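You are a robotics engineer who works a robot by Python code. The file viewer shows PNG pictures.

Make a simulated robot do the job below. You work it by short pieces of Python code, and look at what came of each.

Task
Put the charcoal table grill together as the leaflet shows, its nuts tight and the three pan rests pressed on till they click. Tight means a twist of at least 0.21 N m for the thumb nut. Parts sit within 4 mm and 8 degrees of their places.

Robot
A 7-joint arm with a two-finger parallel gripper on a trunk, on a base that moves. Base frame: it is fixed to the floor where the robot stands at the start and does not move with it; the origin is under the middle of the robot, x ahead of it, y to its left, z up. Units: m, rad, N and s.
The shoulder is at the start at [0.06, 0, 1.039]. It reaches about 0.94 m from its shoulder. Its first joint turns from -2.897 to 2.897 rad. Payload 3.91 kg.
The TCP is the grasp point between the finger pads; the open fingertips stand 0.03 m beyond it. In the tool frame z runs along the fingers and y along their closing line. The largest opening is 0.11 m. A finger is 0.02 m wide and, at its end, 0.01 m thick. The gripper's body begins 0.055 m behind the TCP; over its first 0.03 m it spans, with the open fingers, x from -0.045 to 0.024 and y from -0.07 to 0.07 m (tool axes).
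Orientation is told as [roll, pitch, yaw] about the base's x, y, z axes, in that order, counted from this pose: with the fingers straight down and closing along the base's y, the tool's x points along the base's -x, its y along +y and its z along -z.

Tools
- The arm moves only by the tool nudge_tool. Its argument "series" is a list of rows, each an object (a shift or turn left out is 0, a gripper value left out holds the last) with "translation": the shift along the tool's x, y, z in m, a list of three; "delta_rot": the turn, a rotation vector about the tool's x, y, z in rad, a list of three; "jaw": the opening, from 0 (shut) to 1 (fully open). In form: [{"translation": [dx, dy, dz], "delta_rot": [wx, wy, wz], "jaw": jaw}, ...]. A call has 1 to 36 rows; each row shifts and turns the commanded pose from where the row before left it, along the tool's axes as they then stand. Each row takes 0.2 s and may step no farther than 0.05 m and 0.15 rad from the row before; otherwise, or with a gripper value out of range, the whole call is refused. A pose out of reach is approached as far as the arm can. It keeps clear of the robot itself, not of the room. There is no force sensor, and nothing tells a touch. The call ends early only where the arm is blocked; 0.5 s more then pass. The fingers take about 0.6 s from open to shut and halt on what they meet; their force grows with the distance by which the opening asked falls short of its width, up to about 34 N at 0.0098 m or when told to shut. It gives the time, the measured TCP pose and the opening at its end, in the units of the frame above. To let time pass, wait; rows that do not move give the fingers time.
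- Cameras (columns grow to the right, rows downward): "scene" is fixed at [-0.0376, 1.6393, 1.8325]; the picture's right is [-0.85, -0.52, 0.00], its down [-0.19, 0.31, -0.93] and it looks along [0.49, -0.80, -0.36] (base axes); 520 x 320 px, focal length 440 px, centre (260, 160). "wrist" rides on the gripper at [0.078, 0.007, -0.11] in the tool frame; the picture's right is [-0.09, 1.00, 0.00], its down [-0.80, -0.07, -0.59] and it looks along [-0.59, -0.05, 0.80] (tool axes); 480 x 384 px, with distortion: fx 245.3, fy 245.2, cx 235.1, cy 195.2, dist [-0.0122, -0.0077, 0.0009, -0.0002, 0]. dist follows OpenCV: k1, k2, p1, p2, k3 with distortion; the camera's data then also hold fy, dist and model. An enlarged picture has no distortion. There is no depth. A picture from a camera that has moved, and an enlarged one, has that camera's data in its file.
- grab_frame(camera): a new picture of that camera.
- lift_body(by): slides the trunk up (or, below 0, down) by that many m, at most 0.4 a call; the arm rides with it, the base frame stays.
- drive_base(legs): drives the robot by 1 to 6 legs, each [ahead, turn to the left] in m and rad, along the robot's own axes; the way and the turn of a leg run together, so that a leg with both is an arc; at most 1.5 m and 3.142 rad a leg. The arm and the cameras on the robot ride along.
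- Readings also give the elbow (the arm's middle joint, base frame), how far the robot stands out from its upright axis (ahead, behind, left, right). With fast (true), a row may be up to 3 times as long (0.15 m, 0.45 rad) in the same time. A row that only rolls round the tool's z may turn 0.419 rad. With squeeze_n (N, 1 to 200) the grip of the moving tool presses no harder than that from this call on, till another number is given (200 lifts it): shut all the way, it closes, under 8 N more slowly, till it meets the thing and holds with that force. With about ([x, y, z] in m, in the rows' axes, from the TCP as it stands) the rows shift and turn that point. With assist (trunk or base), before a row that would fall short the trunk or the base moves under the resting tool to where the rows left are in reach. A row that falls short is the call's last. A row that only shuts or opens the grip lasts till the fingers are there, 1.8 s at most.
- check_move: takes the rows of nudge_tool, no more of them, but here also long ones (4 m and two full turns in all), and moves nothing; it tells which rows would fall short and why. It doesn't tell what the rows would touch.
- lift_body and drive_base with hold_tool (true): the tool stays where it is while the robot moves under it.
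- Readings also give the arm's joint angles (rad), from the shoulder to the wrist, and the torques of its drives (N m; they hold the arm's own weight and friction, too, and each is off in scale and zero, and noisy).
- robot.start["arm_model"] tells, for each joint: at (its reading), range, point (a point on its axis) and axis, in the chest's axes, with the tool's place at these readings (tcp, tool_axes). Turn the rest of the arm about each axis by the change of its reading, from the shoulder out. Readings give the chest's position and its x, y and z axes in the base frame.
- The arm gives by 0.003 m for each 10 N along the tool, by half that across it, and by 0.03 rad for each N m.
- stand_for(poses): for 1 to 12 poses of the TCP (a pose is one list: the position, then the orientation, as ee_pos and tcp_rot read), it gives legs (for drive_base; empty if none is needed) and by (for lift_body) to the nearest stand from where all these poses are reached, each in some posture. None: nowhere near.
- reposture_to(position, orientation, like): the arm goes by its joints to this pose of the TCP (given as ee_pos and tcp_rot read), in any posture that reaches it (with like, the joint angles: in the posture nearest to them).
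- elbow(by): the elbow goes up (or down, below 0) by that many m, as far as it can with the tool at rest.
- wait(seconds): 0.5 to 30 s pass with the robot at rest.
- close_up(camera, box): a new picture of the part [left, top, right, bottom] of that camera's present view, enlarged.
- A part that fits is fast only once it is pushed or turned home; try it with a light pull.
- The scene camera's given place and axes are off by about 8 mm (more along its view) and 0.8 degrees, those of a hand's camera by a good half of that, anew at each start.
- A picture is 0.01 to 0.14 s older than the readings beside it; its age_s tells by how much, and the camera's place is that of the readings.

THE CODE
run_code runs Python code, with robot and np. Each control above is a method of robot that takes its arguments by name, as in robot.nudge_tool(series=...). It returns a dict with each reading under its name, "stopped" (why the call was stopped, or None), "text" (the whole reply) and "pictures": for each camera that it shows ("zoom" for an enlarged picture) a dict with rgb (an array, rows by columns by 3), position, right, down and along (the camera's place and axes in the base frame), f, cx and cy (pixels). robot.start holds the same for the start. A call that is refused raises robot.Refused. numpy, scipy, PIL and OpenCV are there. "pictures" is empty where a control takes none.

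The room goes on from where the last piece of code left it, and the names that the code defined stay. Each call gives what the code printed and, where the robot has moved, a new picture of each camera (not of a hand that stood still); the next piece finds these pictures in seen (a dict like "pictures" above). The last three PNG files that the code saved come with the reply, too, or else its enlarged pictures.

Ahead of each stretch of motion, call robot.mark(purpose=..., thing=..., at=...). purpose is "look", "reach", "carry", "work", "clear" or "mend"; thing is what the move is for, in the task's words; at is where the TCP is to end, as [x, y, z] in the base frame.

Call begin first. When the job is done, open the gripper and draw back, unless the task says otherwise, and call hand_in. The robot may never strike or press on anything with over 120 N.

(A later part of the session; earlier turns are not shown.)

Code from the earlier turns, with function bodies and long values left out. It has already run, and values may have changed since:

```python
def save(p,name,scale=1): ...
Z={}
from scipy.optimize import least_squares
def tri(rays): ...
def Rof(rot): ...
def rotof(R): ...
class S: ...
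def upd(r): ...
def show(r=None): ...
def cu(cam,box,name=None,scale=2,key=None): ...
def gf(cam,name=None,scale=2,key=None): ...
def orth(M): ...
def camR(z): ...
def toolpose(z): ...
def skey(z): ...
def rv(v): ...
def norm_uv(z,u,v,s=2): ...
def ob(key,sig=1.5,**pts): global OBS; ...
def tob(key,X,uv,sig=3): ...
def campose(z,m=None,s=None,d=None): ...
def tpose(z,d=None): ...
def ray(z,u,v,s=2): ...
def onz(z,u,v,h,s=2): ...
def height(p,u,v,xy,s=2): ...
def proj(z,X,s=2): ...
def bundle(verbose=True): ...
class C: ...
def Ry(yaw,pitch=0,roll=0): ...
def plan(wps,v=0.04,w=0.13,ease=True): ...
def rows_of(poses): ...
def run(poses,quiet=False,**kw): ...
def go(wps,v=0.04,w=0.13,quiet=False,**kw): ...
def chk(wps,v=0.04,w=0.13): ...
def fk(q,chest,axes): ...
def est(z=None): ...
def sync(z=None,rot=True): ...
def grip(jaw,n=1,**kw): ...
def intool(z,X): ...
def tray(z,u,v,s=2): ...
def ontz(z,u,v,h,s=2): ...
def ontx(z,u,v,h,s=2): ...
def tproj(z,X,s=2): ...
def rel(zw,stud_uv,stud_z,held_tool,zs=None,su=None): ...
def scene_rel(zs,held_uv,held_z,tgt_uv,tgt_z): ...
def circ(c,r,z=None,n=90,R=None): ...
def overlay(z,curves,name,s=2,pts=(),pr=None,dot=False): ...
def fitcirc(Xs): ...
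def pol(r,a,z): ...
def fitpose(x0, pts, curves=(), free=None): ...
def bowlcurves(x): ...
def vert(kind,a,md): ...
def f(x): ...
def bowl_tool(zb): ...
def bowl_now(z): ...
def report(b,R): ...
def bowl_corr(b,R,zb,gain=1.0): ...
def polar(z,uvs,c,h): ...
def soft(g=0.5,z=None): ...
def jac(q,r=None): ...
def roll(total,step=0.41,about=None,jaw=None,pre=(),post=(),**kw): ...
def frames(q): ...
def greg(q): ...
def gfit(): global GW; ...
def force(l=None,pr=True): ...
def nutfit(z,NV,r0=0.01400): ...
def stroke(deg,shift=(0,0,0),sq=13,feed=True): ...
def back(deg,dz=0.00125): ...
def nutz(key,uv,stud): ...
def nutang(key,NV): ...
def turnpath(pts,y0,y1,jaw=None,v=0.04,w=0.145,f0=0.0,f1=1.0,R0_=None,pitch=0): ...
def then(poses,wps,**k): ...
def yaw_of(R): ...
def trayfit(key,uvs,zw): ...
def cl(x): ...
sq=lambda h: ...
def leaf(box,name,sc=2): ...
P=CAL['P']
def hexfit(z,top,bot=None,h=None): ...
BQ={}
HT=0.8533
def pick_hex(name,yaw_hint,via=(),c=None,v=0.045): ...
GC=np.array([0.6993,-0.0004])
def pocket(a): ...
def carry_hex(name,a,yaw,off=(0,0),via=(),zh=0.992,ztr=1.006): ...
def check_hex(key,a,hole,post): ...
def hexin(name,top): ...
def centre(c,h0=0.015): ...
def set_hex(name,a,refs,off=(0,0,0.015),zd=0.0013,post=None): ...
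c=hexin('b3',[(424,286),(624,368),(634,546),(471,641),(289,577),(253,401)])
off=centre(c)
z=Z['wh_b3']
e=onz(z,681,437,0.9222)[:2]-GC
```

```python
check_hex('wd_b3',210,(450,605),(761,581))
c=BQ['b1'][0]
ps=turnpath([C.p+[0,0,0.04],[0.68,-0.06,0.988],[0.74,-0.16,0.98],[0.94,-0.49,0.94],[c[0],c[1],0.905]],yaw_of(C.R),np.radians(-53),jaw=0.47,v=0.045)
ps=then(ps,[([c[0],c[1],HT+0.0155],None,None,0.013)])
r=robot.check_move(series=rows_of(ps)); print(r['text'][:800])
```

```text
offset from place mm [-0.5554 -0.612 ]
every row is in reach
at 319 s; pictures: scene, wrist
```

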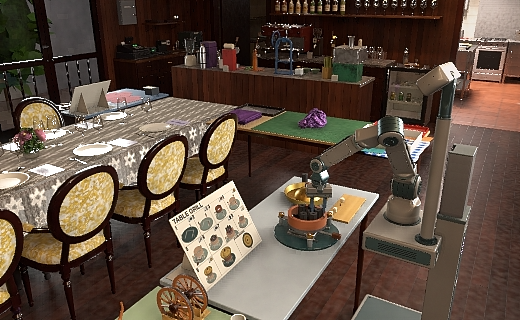

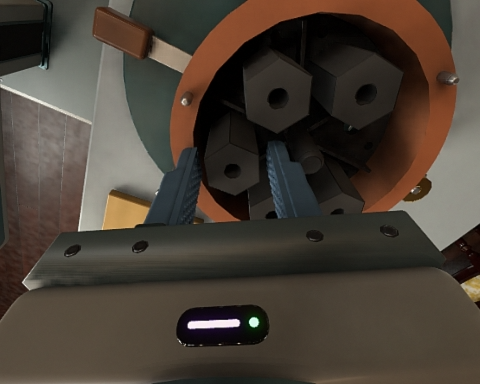

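```python
from PIL import Image
def sv(z,name):
    im=Image.fromarray(z['rgb']); im.resize((im.width*2,im.height*2),Image.LANCZOS).save(name)
print(list(Z.keys()))
sv(Z['sb1'],'a.png'); sv(Z['s56'],'b.png')
X=tri([(Z['sb1'],514,436),(Z['s56'],203,84)]) if False else None
```

```text
['w0', 's_grate', 's_all', 'board', 'plate', 'bowl', 'tray', 'hand0', 'rob0', 'fing0', 'fL', 'fR', 'w1', 'w1b', 'w1p', 'w1c', 'w2', 'w2p', 'w2l', 'w2c', 's2', 'w3', 's3', 'w3l', 'w3p', 'w3g', 'w4', 's4', 'w4p', 'w4l', 'w5', 's5', 'w6', 'w7', 's7', 'w7p', 'w7l', 'w8', 'w9', 'w9r', 'w10', 's10', 'w10t', 'w10u', 'w10b', 'w11', 'bowl2', 'bowl3', 'w12f', 'w12', 'w12l', 'w13f', 's13', 'w13h', 'w13g', 'w14f', 's14', 'w14h', 'w14r', 'w14b', 'w15f', 's15', 'w15h', 'w15r', 'w16f', 's16', 'w16h', 'w16r', 's17', 'w17h', 's18', 'w18h', 'snuts', 'w19', 'w20', 's20', 'w20z', 'w20l', 'w20r', 'w21', 's21', 'w22', 's22', 'w22z', 's22z', 'w23', 's23', 'w24', 's24', 'w25', 's25', 'w26', 'w27', 's27', 'w28', 'w29', 's29', 'w30', 's30', 'w31', 'w32', 'w33', 'w34', 'w35', 's35', 'w35n', 'w36', 's36', 'w37', 'w38', 's38', 'w39', 's39', 'w40', 's40', 'w41', 'w42', 'w43', 'w44', 'w45', 'w46', 's46', 'w46n', 'w46t', 'w47', 's47', 'w48', 'w49', 's49', 'w50', 's50', 'w51', 's51', 'tray2', 'w52', 'w52f', 'w53', 's53', 'w54', 'w55', 's55', 'w55b', 'w56f', 's56', 'w56', 's57', 'w57', 's57z', 's58', 'w58', 's59', 's59a', 'sb123', 'sb45', 'sb6', 'w60', 'w61', 'w61w', 's61', 'w62', 's62', 'w63', 'w64', 'sb1', 'sb23', 'w65f', 'wp_b4', 'wh_b4', 'wd_b4', 'sd_b4', 'wp_b6', 'wh_b6', 'wd_b6', 'sd_b6', 'wp_b5', 'wh_b5', 'wd_b5', 'sd_b5', 'wp_b2', 'wh_b2', 'wh_b2b', 'wd_b2', 'sd_b2', 'wp_b3', 'wf_b3', 'wh_b3', 'wd_b3', 'sd_b3']
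at 319 s; pictures: a.png, b.png
```

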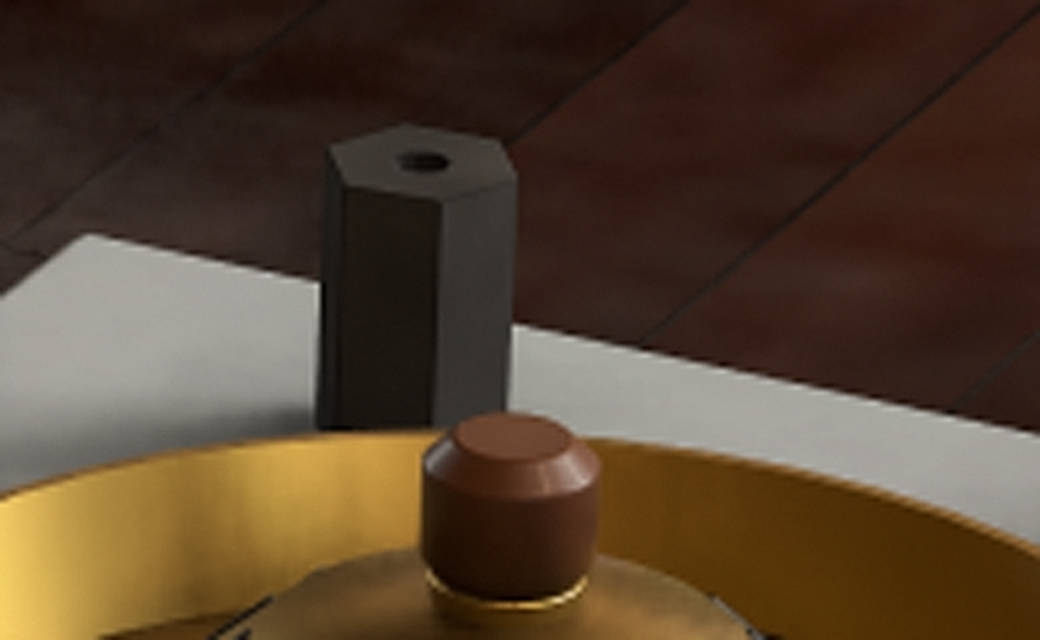

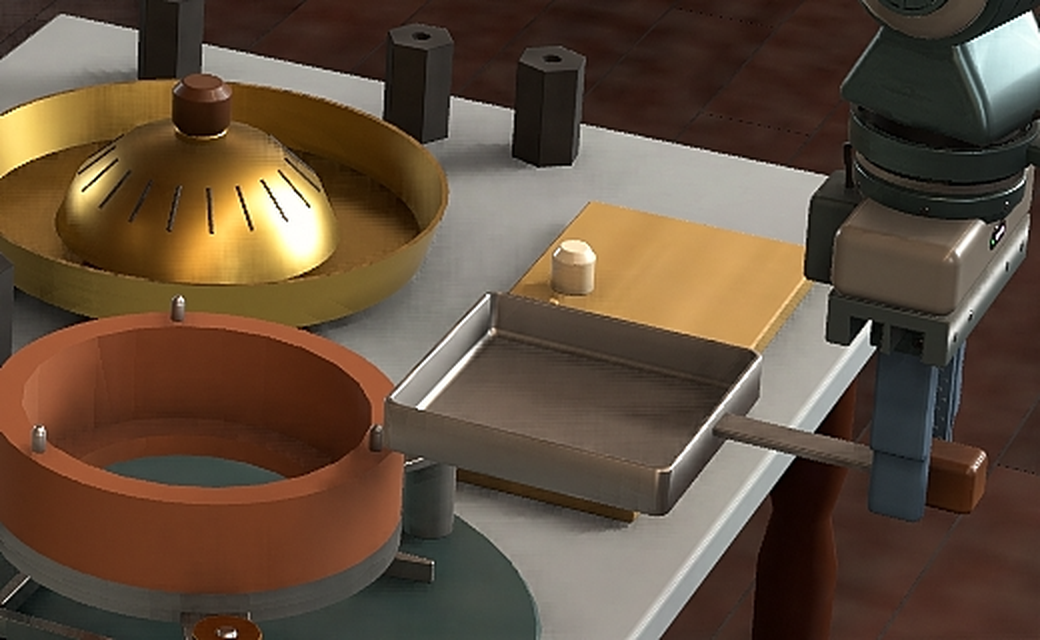

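```python
print([onz(Z['sb1'],514,436,h) for h in (0.87,0.88,0.89)])
pick_hex('b1',-53,via=[C.p+[0,0,0.04],[0.68,-0.06,0.988],[0.74,-0.16,0.98],[0.94,-0.49,0.95]])
gf('wrist','c.png',key='wf_b1');
cu('scene',[280,172,336,210],'b.png',key='span');
```

```text
[array([ 0.8777, -0.3854,  0.87  ]), array([ 0.8681, -0.3644,  0.88  ]), array([ 0.8585, -0.3433,  0.89  ])]
yaw -52.933199571946815
t 324.6 p [0.9618, -0.5253, 0.869] rot [-0.001, 0.005, -0.925] gap 0.0512 stopped None
  q [0.12, 1.255, -0.887, 0.852, 0.862, 1.326, 0.154] tau [0.05, -26.71, -4.96, -5.01, -0.1, 0.17, -0.07] base [0.2669, -0.2333, -0.005] chest [0.2724, -0.2316, 1.043]
  err mm [ 0.5964 -0.1478  0.2   ] mrad [ 3.3891  3.8097 -1.1389]
expect [468.2527 437.1298]
at 325 s; pictures: scene, wrist, a.png, c.png, b.png
```

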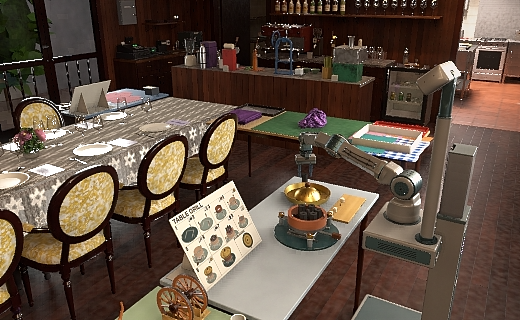

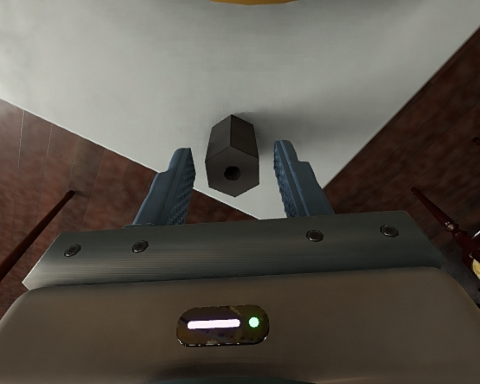

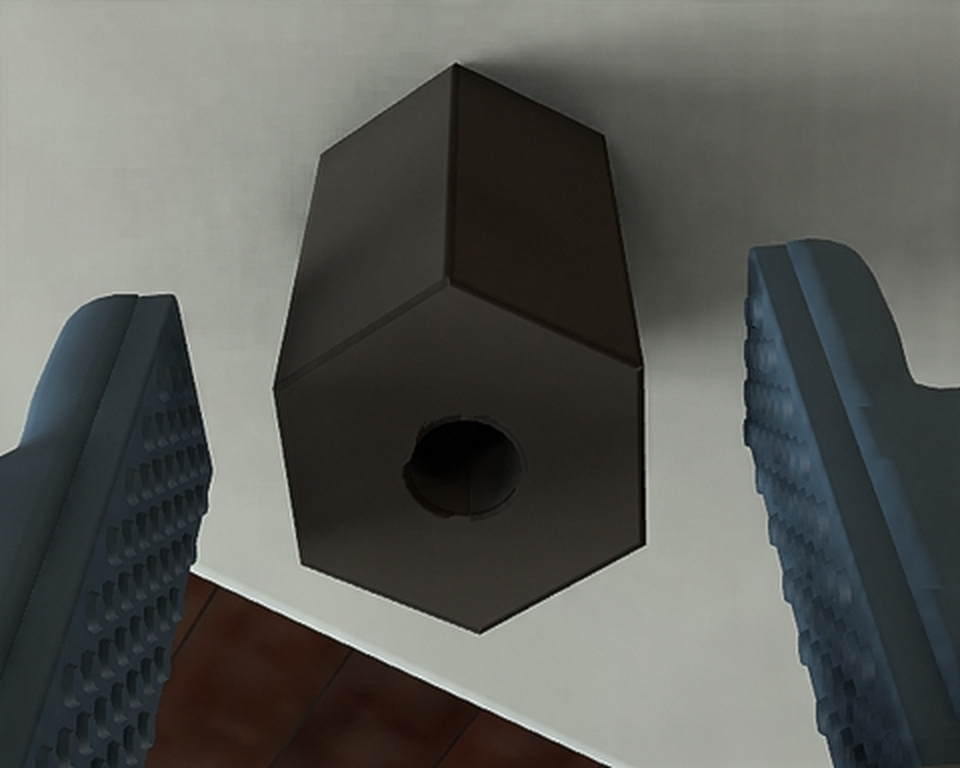

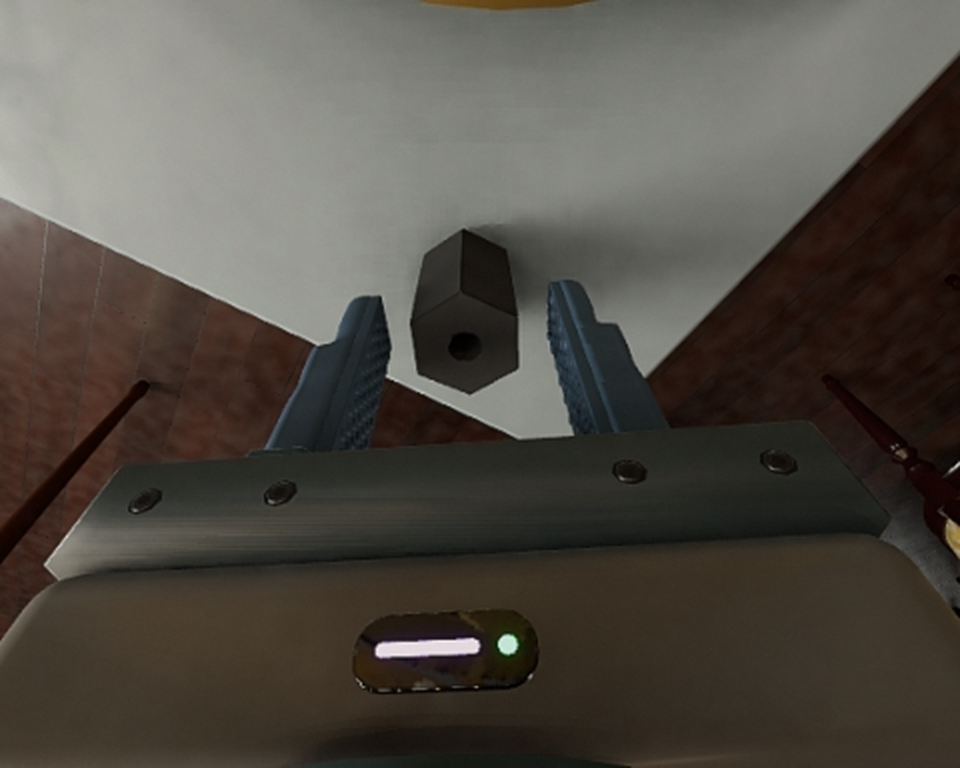

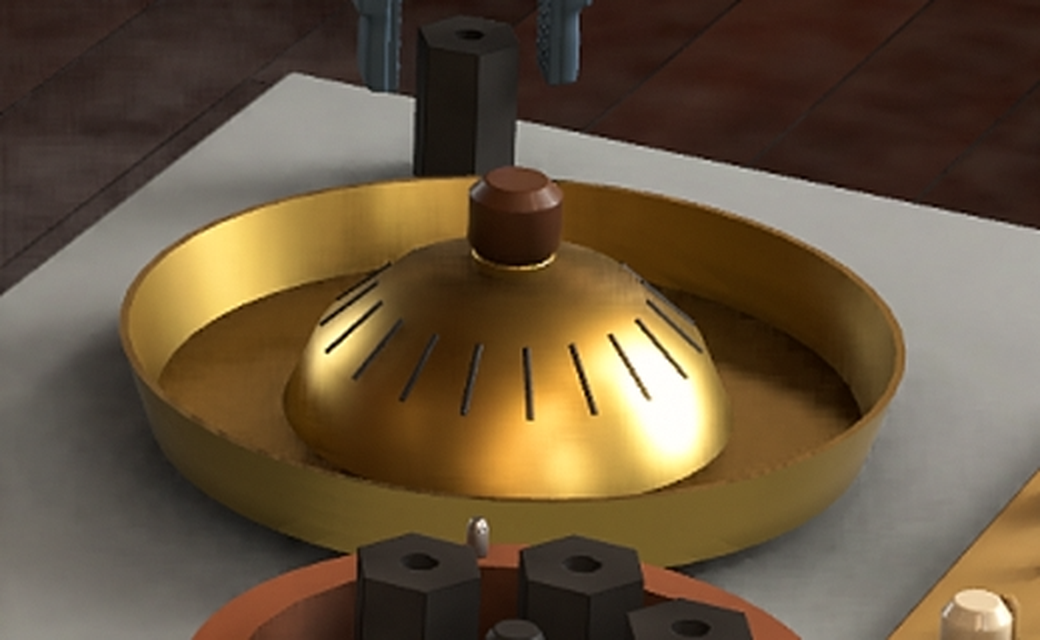

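```python
c=hexin('b1',[(449,278),(644,367),(646,545),(480,634),(301,564),(273,388)])
off=centre(c); print(off)
carry_hex('b1',30,-60,off=off,via=[[0.95,-0.50,0.965],[0.915,-0.41,0.988]])
```

```text
in tool [-0.0029 -0.0005] 0.0168 0.0168 twist 1.1
[0.    0.    0.015]
t 326.9 p [0.9633, -0.5276, 0.8691] rot [-0.001, 0.005, -0.925] gap 0.0312 stopped None
  q [0.133, 1.265, -0.883, 0.829, 0.86, 1.332, 0.161] tau [-0.05, -26.57, -4.8, -5.23, -0.08, 0.12, -0.05] base [0.2669, -0.2333, -0.005] chest [0.2723, -0.2315, 1.043]
t 331.4 p [0.7388, 0.0236, 0.9928] rot [0.001, 0.003, -1.019] gap 0.0311 stopped None
  q [-1.4, 0.695, -1.182, 1.829, 0.721, 1.126, 0.974] tau [0.14, -15.96, -5.28, -5.4, 0.07, 0.03, -0.14] base [0.2669, -0.2333, -0.005] chest [0.2718, -0.2311, 1.0402]
  err mm [0.2367 0.0336 0.8   ] mrad [3.0803 0.7153 3.7614]
held centre by reading [0.0008 0.0004]
at 331 s; pictures: scene, wrist, a.png, b.png
```

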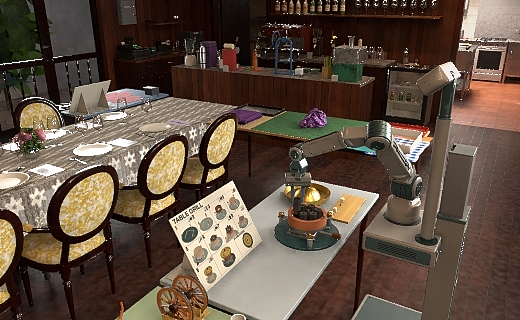

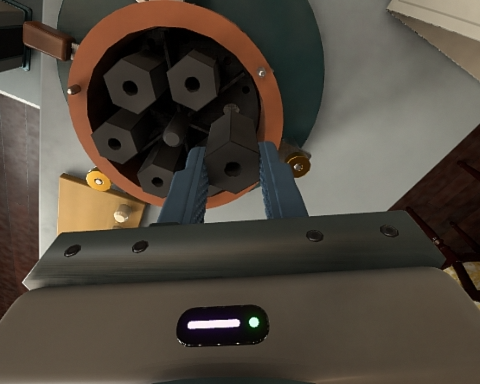

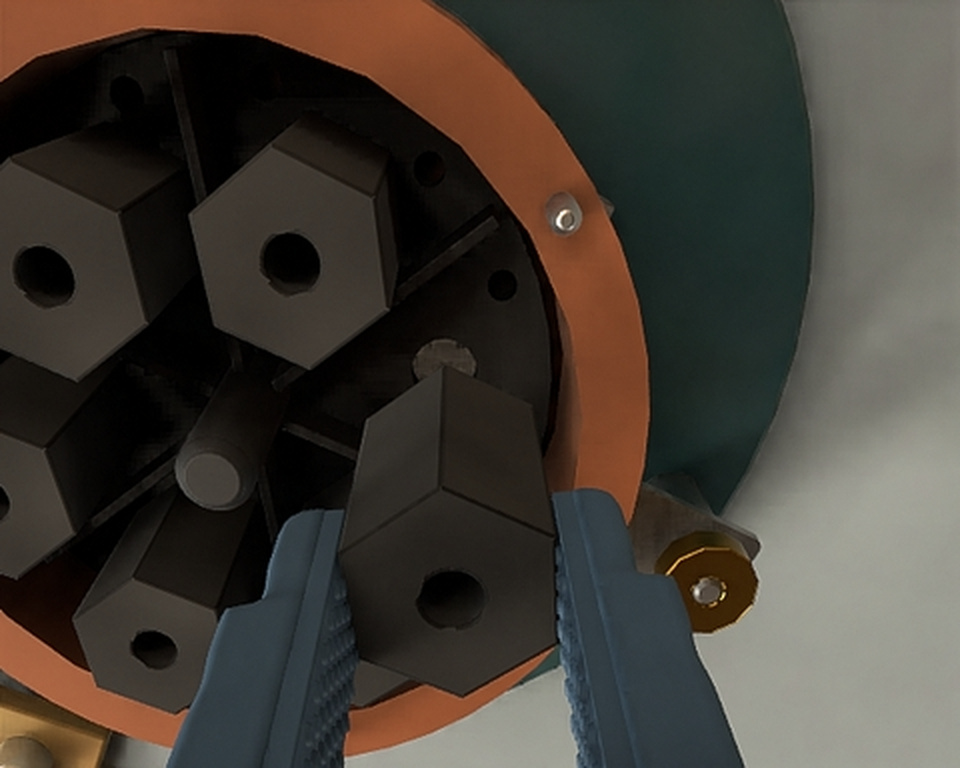

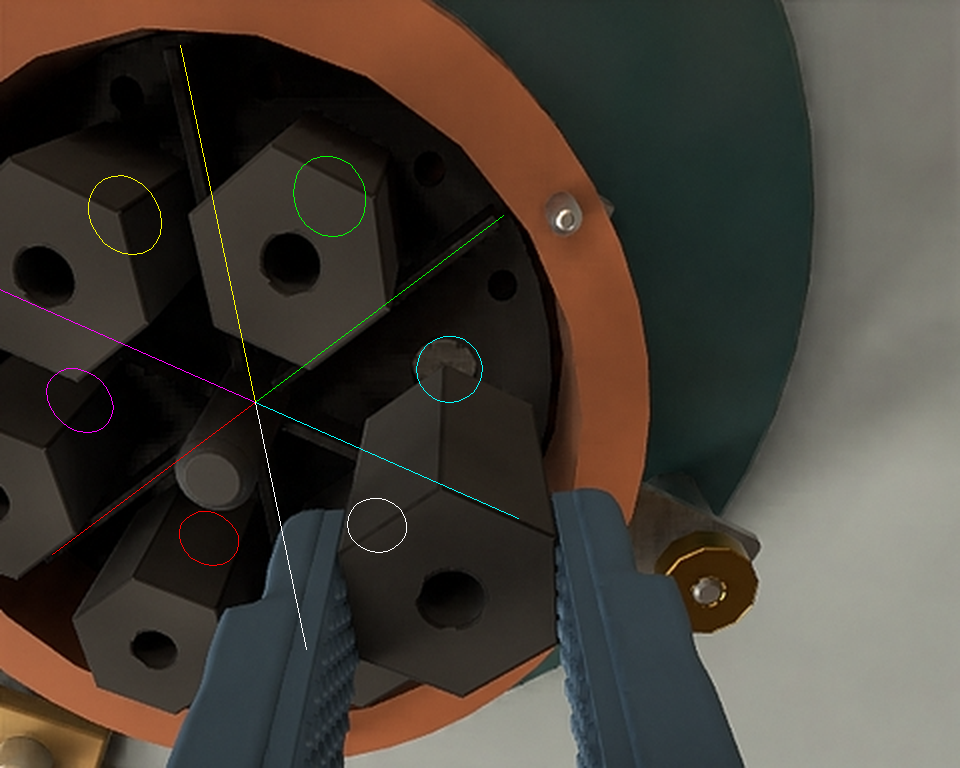

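```python
z=Z['wh_b1']
e=onz(z,210,479,0.9222)[:2]-GC
for b,uv in {150:(44,276),90:(290,264),270:(154,650)}.items(): print(b,((onz(z,*uv,0.9222)[:2]-pocket(b)-e)*1000).round(1))
print('q1',((onz(z,565,220,0.9148)-P['q1'])*1000).round(1))
cu('wrist',[20,120,200,264],'c.png',key='wh_b1r')
set_hex('b1',30,{30:(444,369)},off=np.array([0.0005,0,0.015]),post=(210,479),zd=0.001)
```

```text
150 [2.4 1.3]
90 [ 1.1 -1.4]
270 [0.4 1.3]
q1 [ 0.  -1.1  0.1]
e [-1.4274 -0.4688] correction mm [-1.9769 -1.3216]
trim mm [-0.2865  1.2168]
t 333.2 p [0.7369, 0.0226, 0.9379] rot [0.002, 0.003, -1.019] gap 0.0311 stopped None
  q [-1.361, 0.763, -1.11, 1.892, 0.815, 1.026, 0.904] tau [0.04, -15.36, -4.5, -4.7, 0.15, 0.04, -0.09] base [0.2669, -0.2333, -0.005] chest [0.2718, -0.2311, 1.0399]
  err mm [ 0.5141 -0.4966  1.7855] mrad [ 3.6029 -0.1373  3.7599]
  force by hand ~ [ 1.1  0.6 -3.9] j7 twist 0.01 res [0.29 1.23 1.17 0.13 0.11 0.01 0.01]
t 333.8 p [0.7364, 0.0226, 0.937] rot [-0.001, 0.006, -1.026] gap 0.0423 stopped None
  q [-1.36, 0.766, -1.11, 1.892, 0.817, 1.028, 0.913] tau [-0.5, -16.72, -5.75, -4.37, 0.01, -0.04, -0.15] base [0.2669, -0.2333, -0.005] chest [0.2719, -0.2309, 1.0398]
at 334 s; pictures: scene, wrist, c.png, a.png, b.png
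```

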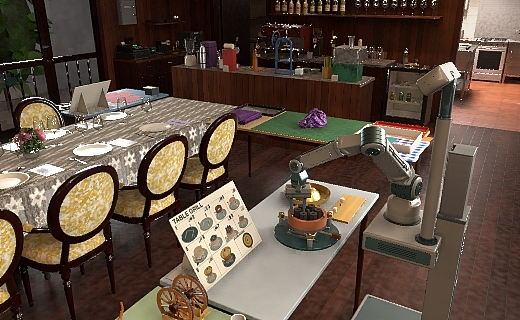

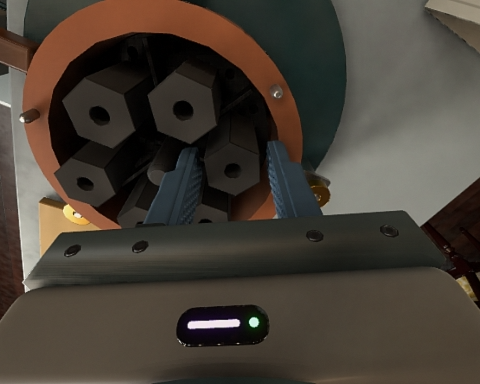

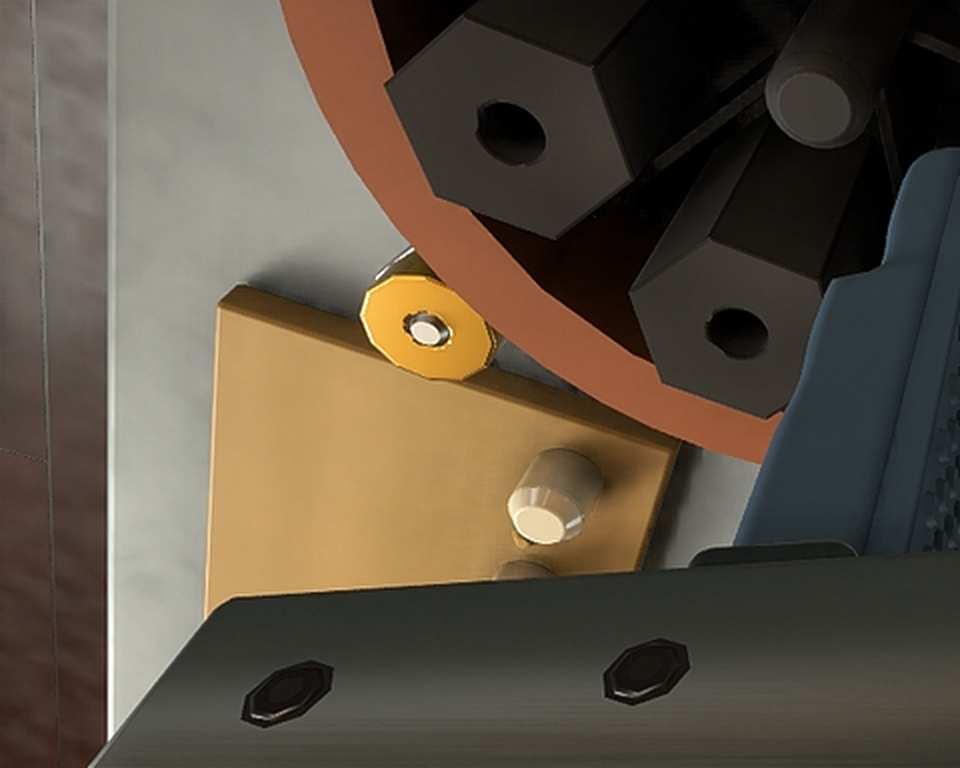

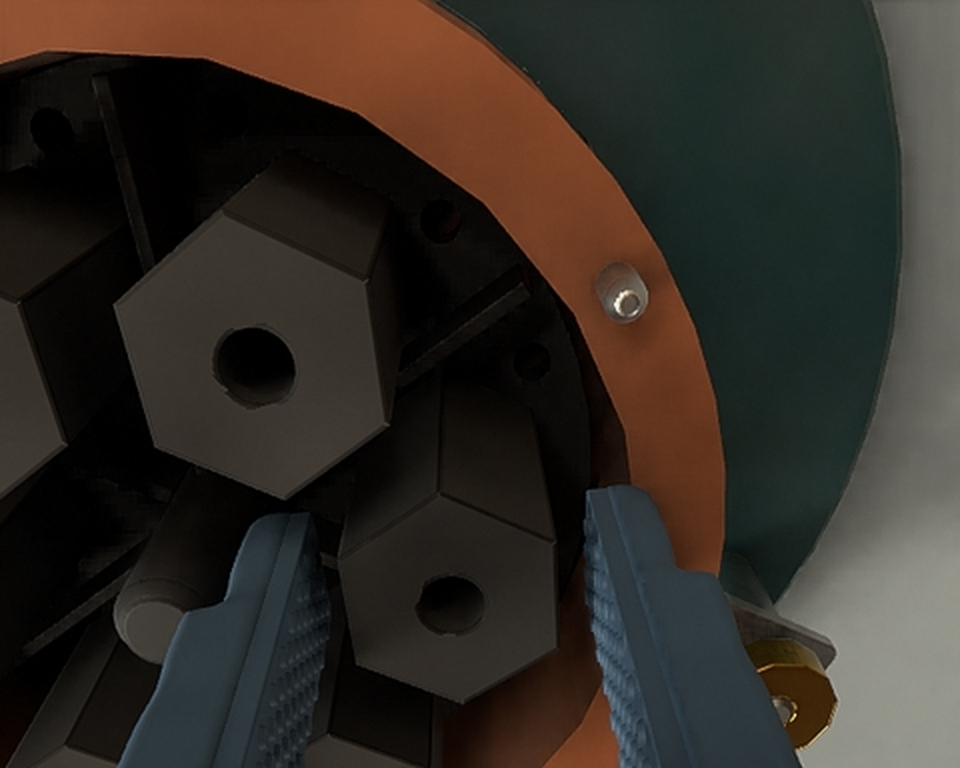

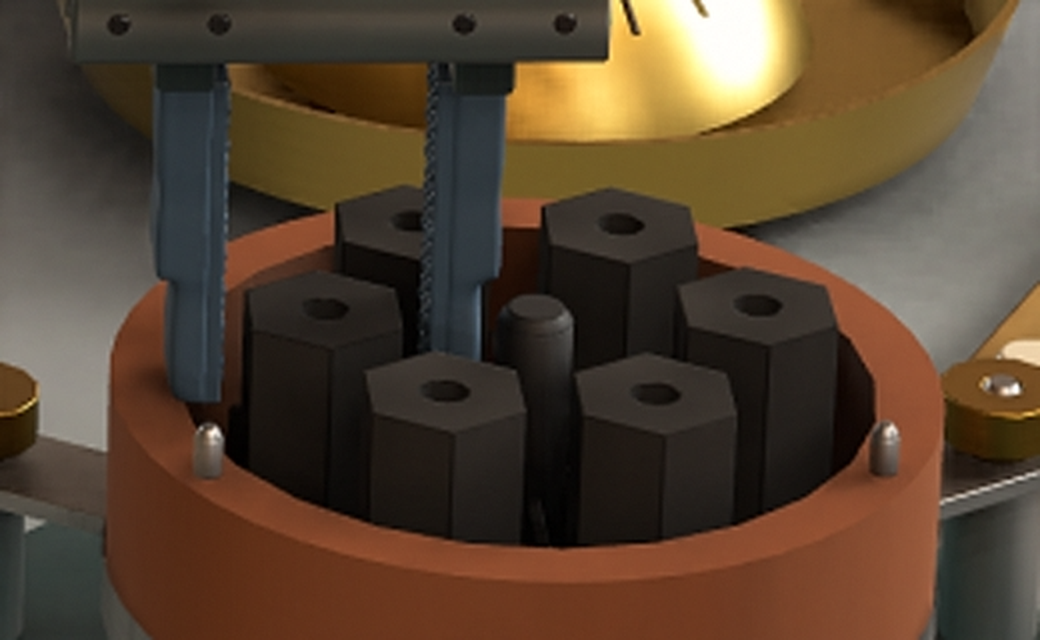

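```python
check_hex('wd_b1',30,(450,605),(154,629))
z=cu('scene',[326,192,362,218],'a.png',key='srests')
overlay(z,[circ(np.r_[P[k][:2],h],0.0105,n=24) for k in ('r1','r2','r3') for h in (0.8087,0.827)],'b.png')
print({k:P[k] for k in P})
z=Z['wh_b1r']; e=onz(z,815,108,0.9222)[:2]-GC; print(e,onz(z,540,525,0.831))
```

```text
offset from place mm [-0.3401 -0.0704]
{'sp1': array([ 0.678 , -0.4459,  0.8494]), 'sp2': array([ 0.6027, -0.2962,  0.8494]), 'sp3': array([ 0.6009, -0.2293,  0.8494]), 'n1': array([ 0.6008, -0.422 ,  0.8248]), 'n2': array([ 0.5956, -0.3662,  0.8248]), 'n3': array([ 0.659 , -0.3035,  0.8248]), 'r1': array([ 0.6711, -0.3759,  0.8315]), 'r2': array([ 0.6629, -0.2522,  0.8316]), 'r3': array([ 0.6644, -0.2022,  0.8316]), 'bc1': array([ 0.6895, -0.1797,  0.8084]), 'bc2': array([ 0.5678, -0.1838,  0.8085]), 'bc4': array([ 0.7015, -0.4782,  0.8064]), 's2t': array([ 0.6374, -0.1144,  0.8706]), 's2b': array([ 0.6374, -0.1144,  0.8099]), 's3t': array([0.6327, 0.1108, 0.8705]), 's3b': array([0.6327, 0.1107, 0.8099]), 'u4': array([0.6139, 0.0648, 0.8195]), 'gt': array([0.6146, 0.2372, 0.86  ]), 'g5': array([0.572 , 0.285 , 0.8057]), 'g6': array([0.5525, 0.2529, 0.8058]), 'bc3': array([ 0.5783, -0.4822,  0.808 ]), 'u3': array([ 0.6168, -0.0692,  0.8192]), 'uc2': array([0.7652, 0.0691, 0.8191]), 'p2t': array([0.6833, 0.3413, 0.8631]), 's1t': array([0.8297, 0.0025, 0.8705]), 's1b': array([0.8297, 0.0025, 0.8099]), 'uc1': array([ 0.7683, -0.0666,  0.8186]), 'b5': array([ 0.8947, -0.1711,  0.8521]), 'h3': array([0.7948, 0.3596, 0.8027]), 'h1': array([0.5709, 0.3551, 0.8027]), 'p1t': array([0.7503, 0.4651, 0.8632]), 'q3': array([ 0.6193, -0.0023,  0.9146]), 'q2': array([ 0.7417, -0.0694,  0.9147]), 'q1': array([0.7386, 0.0713, 0.9147])}
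[-0.0009 -0.0009] [ 0.6644 -0.2024  0.831 ]
at 334 s; pictures: a.png, b.png
```

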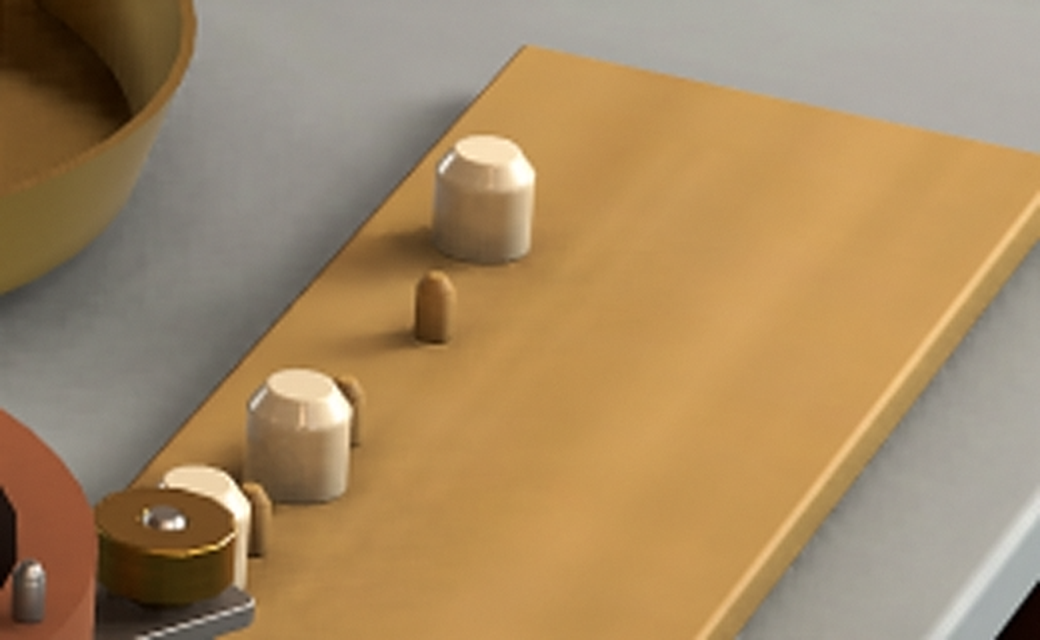

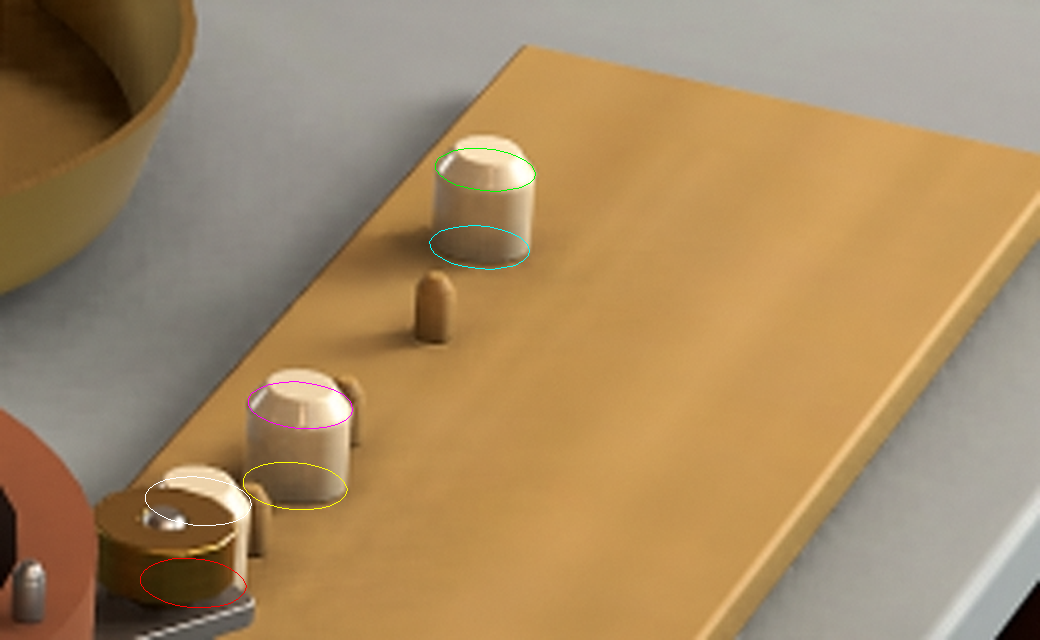

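```python
z=Z['srests']
for k,uv in {'r1':(489,150),'r2':(301,384),'r3':(195,481)}.items(): print(k,onz(z,*uv,0.8316))
hp=height(z,436,273,onz(z,432,335,0.8098)[:2]); print('peg',onz(z,432,335,0.8098),hp)
pegs=[onz(z,*uv,0.8255) for uv in [(436,275),(347,380),(253,486)]]; print(pegs)
print(onz(Z['wh_b1r'],523,541,0.8255))
for k,yws in {'r2':(-58,-70,-80),'r3':(60,70,80),'r1':(0,)}.items():
    for y in yws:
        R=Ry(np.radians(y)); print(k,y,[((R.T@(pg-P[k]))[:2]*1000).round(0) for pg in pegs])
```

```text
r1 [ 0.6707 -0.3762  0.8316]
r2 [ 0.6632 -0.2525  0.8316]
r3 [ 0.6651 -0.2015  0.8316]
peg [ 0.6636 -0.3292  0.8098] 0.8241900700200577
[array([ 0.6624, -0.3257,  0.8255]), array([ 0.6601, -0.2706,  0.8255]), array([ 0.6586, -0.2167,  0.8255])]
[ 0.6603 -0.2169  0.8255]
r2 -58 [array([-62., -39.]), array([-14., -12.]), array([32., 15.])]
r2 -70 [array([-69., -26.]), array([-16.,  -9.]), array([35.,  8.])]
r2 -80 [array([-72., -13.]), array([-18.,  -6.]), array([36.,  2.])]
r3 60 [array([108., -60.]), array([ 61., -31.]), array([16., -2.])]
r3 70 [array([117., -40.]), array([ 66., -19.]), array([16.,  0.])]
r3 80 [array([122., -20.]), array([68., -8.]), array([15.,  3.])]
r1 0 [array([ 9., 50.]), array([ 11., 105.]), array([ 13., 159.])]
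at 334 s; pictures: none, as the robot has not moved
```

```python
RS={'r1':np.array([0.6709,-0.3760]),'r2':np.array([0.6630,-0.2524]),'r3':np.array([0.6647,-0.2019])}
RT=0.8316
def pick_rest(name,yaw,via,v=0.04):
    c=RS[name]
    robot.mark(purpose='reach',thing='pan rest',at=[*c,0.845])
    ps=turnpath(list(via)+[[c[0],c[1],0.88]],yaw_of(C.R),np.radians(yaw),jaw=0.35,v=v)
    run(then(ps,[([c[0],c[1],0.8455],None,None,0.012)]))
    z=cu('wrist',[175,95,295,191],'a.png',key='wp_'+name); print('expect',proj(z,[*c,RT]))
    cu('scene',[326,192,362,218],'b.png',key='sp_'+name)
pick_rest('r2',-75,[C.p+[0,0,0.04],[0.73,-0.01,0.985],[0.70,-0.12,0.975],[0.667,-0.235,0.915]])
```

```text
t 337.8 p [0.6625, -0.2526, 0.8465] rot [0.001, -0.003, -1.311] gap 0.039 stopped None
  q [-0.759, 0.637, -0.946, 2.414, 1.052, 0.585, 0.258] tau [-0.49, -13.65, -3.73, -2.29, -0.08, 0.08, -0.18] base [0.2669, -0.2333, -0.005] chest [0.2721, -0.2311, 1.0399]
  err mm [-0.5 -0.2  1. ] mrad [-2.6407 -1.7397 -2.0016]
expect [470.8678 600.0682]
at 338 s; pictures: scene, wrist, a.png, b.png
```

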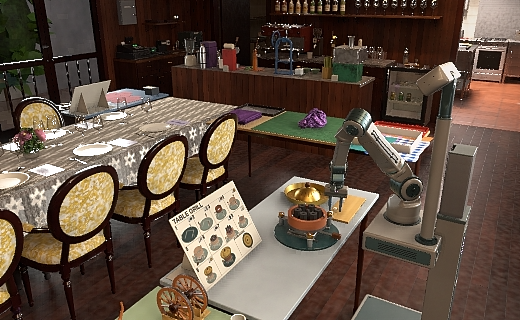

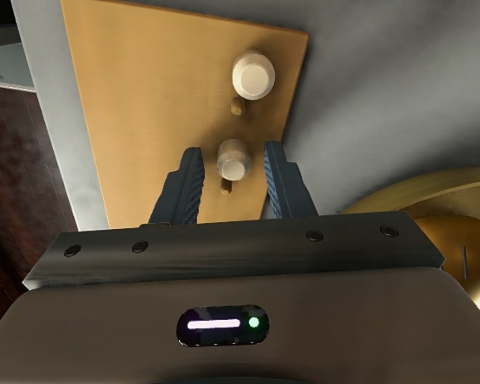

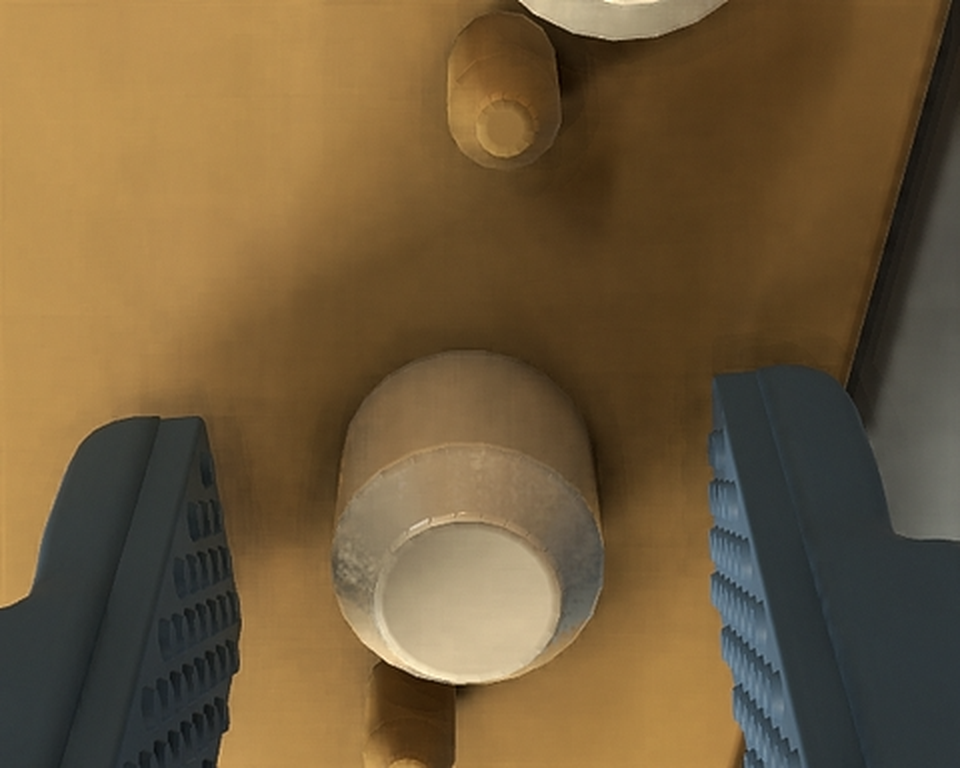

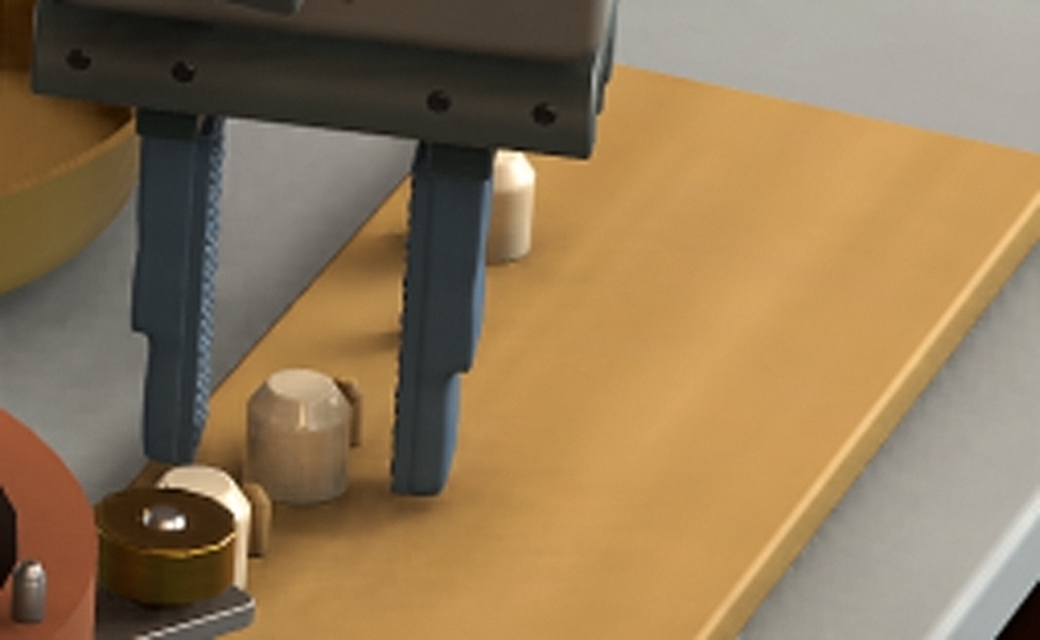

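```python
z=Z['wp_r2']; print('top in tool',ontz(z,468,601,S.p[2]-RT))
def carry_rest(name,pin,yaw,via,offx=0.0,gap=0.029,hb=0.0365):
    grip(0.0,squeeze_n=200)
    cu('wrist',[175,95,295,191],key='wg_'+name); cu('scene',[326,192,362,218],key='sg_'+name)
    Rt=Ry(np.radians(yaw)); tp=P[pin]-Rt@np.array([offx,0,0])
    robot.mark(purpose='carry',thing='pan rest',at=[*tp[:2],0.903+hb])
    zh=0.9147+gap+hb
    run(turnpath([C.p+[0,0,0.035]]+list(via)+[np.r_[tp[:2],zh]],yaw_of(C.R),np.radians(yaw),v=0.04,f0=0.15,f1=0.9))
    cu('wrist',[175,95,295,191],'a.png',key='wh_'+name); cu('wrist',[120,0,360,192],'c.png',key='wH_'+name)
    u,v=proj(gf('scene'),P[pin]+[0,0,0.018],1); cu('scene',[int(u-13),int(v-10),int(u+13),int(v+10)],'b.png',key='sh_'+name)
carry_rest('r2','q2',-60,[[0.68,-0.21,0.935],[0.725,-0.115,0.982]])
```

```text
top in tool [0.0004 0.0002 0.0149]
t 338.3 p [0.6625, -0.2525, 0.8464] rot [0.001, -0.003, -1.311] gap 0.0191 stopped None
  q [-0.759, 0.637, -0.944, 2.414, 1.052, 0.586, 0.258] tau [-0.36, -12.81, -3.3, -2.59, -0.01, 0.07, -0.09] base [0.2669, -0.2333, -0.005] chest [0.2719, -0.231, 1.0399]
t 340.8 p [0.7405, -0.0693, 0.981] rot [-0.004, -0.001, -1.044] gap 0.0191 stopped None
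  q [-1.295, 0.618, -1.204, 1.976, 0.677, 1.033, 0.815] tau [-0.1, -13.37, -4.39, -5.55, 0.03, -0.03, -0.16] base [0.2669, -0.2333, -0.005] chest [0.2725, -0.2322, 1.0388]
  err mm [-1.1825  0.104   0.8   ] mrad [-2.8708  2.9595  3.1955]
at 341 s; pictures: scene, wrist, a.png, c.png, b.png
```

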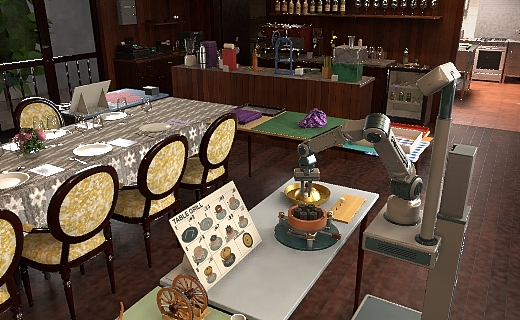

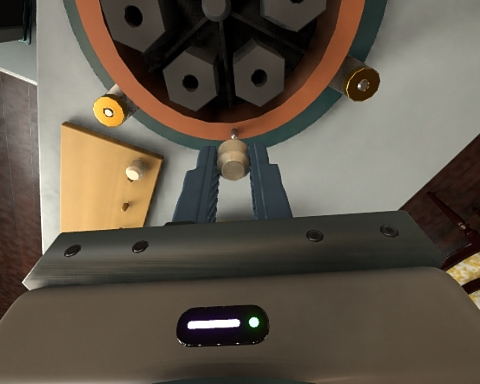

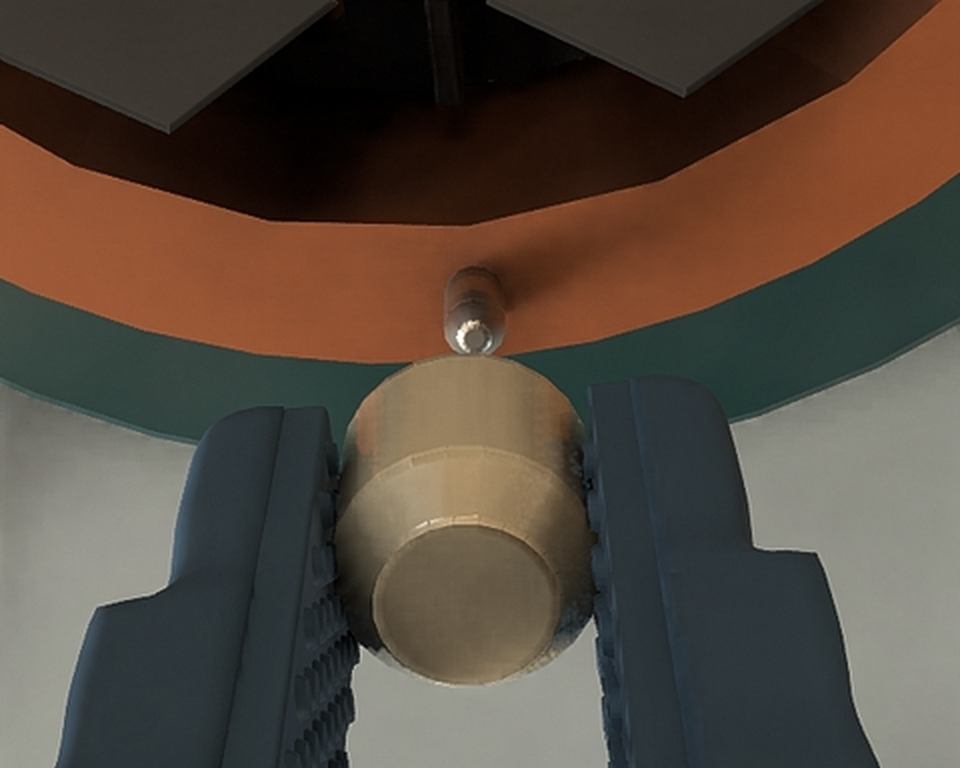

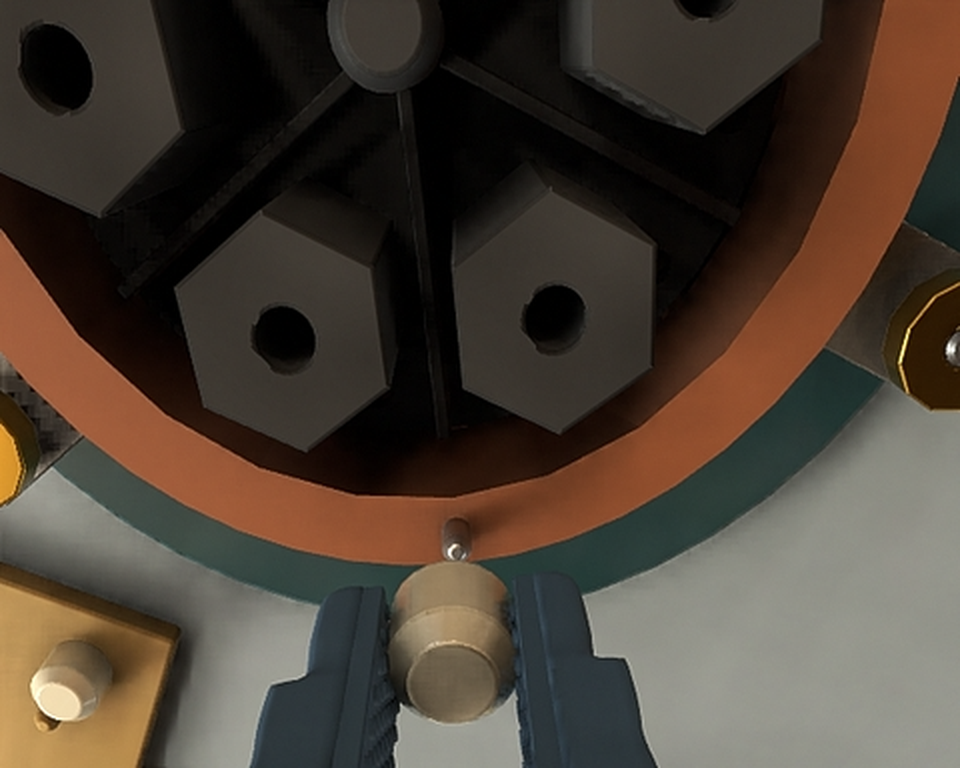

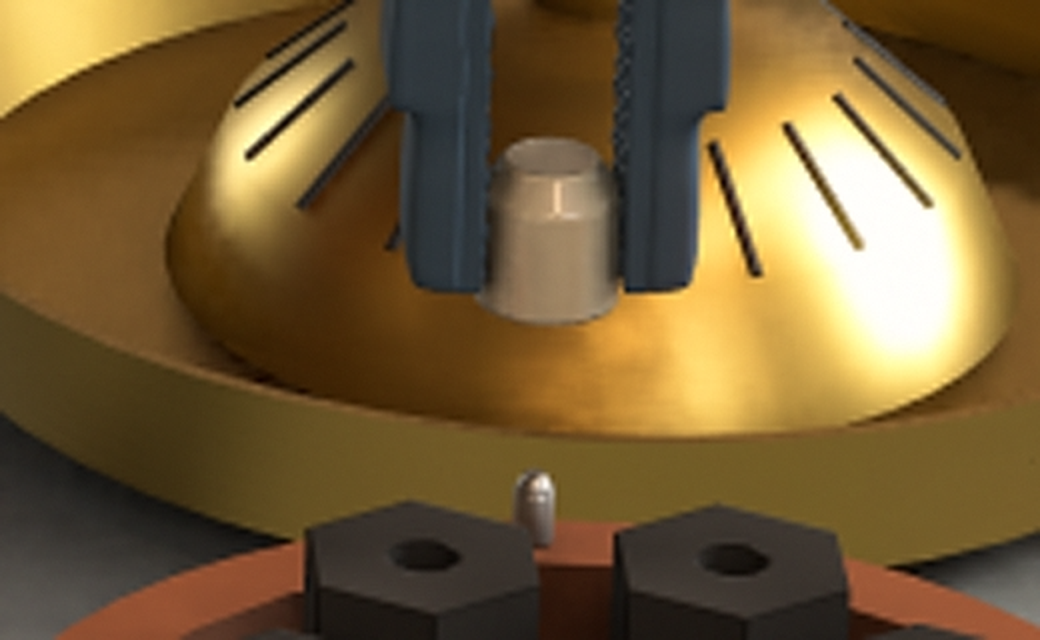

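```python
def restfit(z,top,bot,sh=(),h=0.0149,rb=0.010):
    T=np.array([ontz(z,u,v,h) for u,v in top]); c,r=fitcirc(T); print('top',c,r)
    B=np.array([ontz(z,u,v,h+0.022) for u,v in bot]); 
    s=least_squares(lambda x:np.linalg.norm(B[:,:2]-x,axis=1)-rb,c); print('bottom',s.x,np.round(s.fun*1000,2),fitcirc(B))
    return c,s.x
z=Z['wh_r2']
ct,cb=restfit(z,[(373,600),(560,602),(466,521),(468,684),(400,545),(535,548)],[(468,355),(400,376),(540,373),(360,413),(575,408)])
restfit(Z['wp_r2'],[(374,600),(562,600),(467,517),(470,682),(400,542),(537,545)],[(468,349),(400,370),(540,370),(358,412),(580,412)])
p,R=tpose(z); print(p, 'pin',onz(z,474,339,0.9147),'base',onz(z,474,293,0.903), intool(z,onz(z,474,339,0.9147)))
d=rel(z,(474,339),0.9147,[cb[0],cb[1],0.037])
zs=Z['sh_r2']; hz=height(zs,552,158,(p+R@[0,0,0.015])[:2]); hp=height(zs,537,475,onz(z,474,339,0.9147)[:2]); print(hz,p[2]-0.0149,hp)
n,o=scene_rel(zs,(547,298),hz-0.022,(537,475),hp); print('wrist along n',d@n*1000)
```

```text
top [0.0001 0.0001] 0.00697647808873043
bottom [0.0004 0.0003] [-0.11 -0.13  0.08  0.22  0.08] (array([-0.0002,  0.0003]), np.float64(0.010438001427812744))
top [0.0004 0.0002] 0.007025017410662067
bottom [0.0008 0.0003] [-0.02 -0.1  -0.03  0.16  0.12] (array([0.0004, 0.0003]), np.float64(0.010303594156026857))
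[ 0.7409 -0.0697  0.9815] pin [ 0.7418 -0.0706  0.9147] base [ 0.7418 -0.0707  0.903 ] [-0.0012  0.0005  0.0668]
wrist says move [ 0.9012 -1.323 ]
0.9661216819544923 0.9666266642067964 0.9145308079723086
scene: n [-0.9092 -0.4163] offset along n mm -0.4476798512764345 along 2.060039992310464
wrist along n -0.2686293079379921
at 341 s; pictures: none, as the robot has not moved
```

```python
q=np.r_[C.p[:2]+d,C.p[2]-0.0275]
go([(q,None,None,0.012)])
cu('wrist',[175,95,295,191],'a.png',key='wl_r2'); cu('wrist',[120,0,360,192],'c.png',key='wL_r2')
u,v=proj(gf('scene'),P['q2']+[0,0,0.008],1); cu('scene',[int(u-13),int(v-10),int(u+13),int(v+10)],'b.png',key='sl_r2'); force()
```

```text
t 342.0 p [0.7426, -0.0719, 0.9529] rot [-0.004, -0.001, -1.044] gap 0.0191 stopped None
  q [-1.248, 0.651, -1.143, 2.005, 0.726, 0.974, 0.773] tau [-0.64, -14.7, -5.1, -4.88, 0.04, 0.01, -0.12] base [0.2669, -0.2333, -0.005] chest [0.2726, -0.232, 1.0388]
  err mm [ 0.0163 -1.173   0.2   ] mrad [-2.8708  2.9595  3.1955]
  force by hand ~ [-0.7  0.2  0.7] j7 twist -0.02 res [-0.39 -0.23 -0.24  0.21  0.   -0.02 -0.02]
at 342 s; pictures: scene, wrist, a.png, c.png, b.png
```

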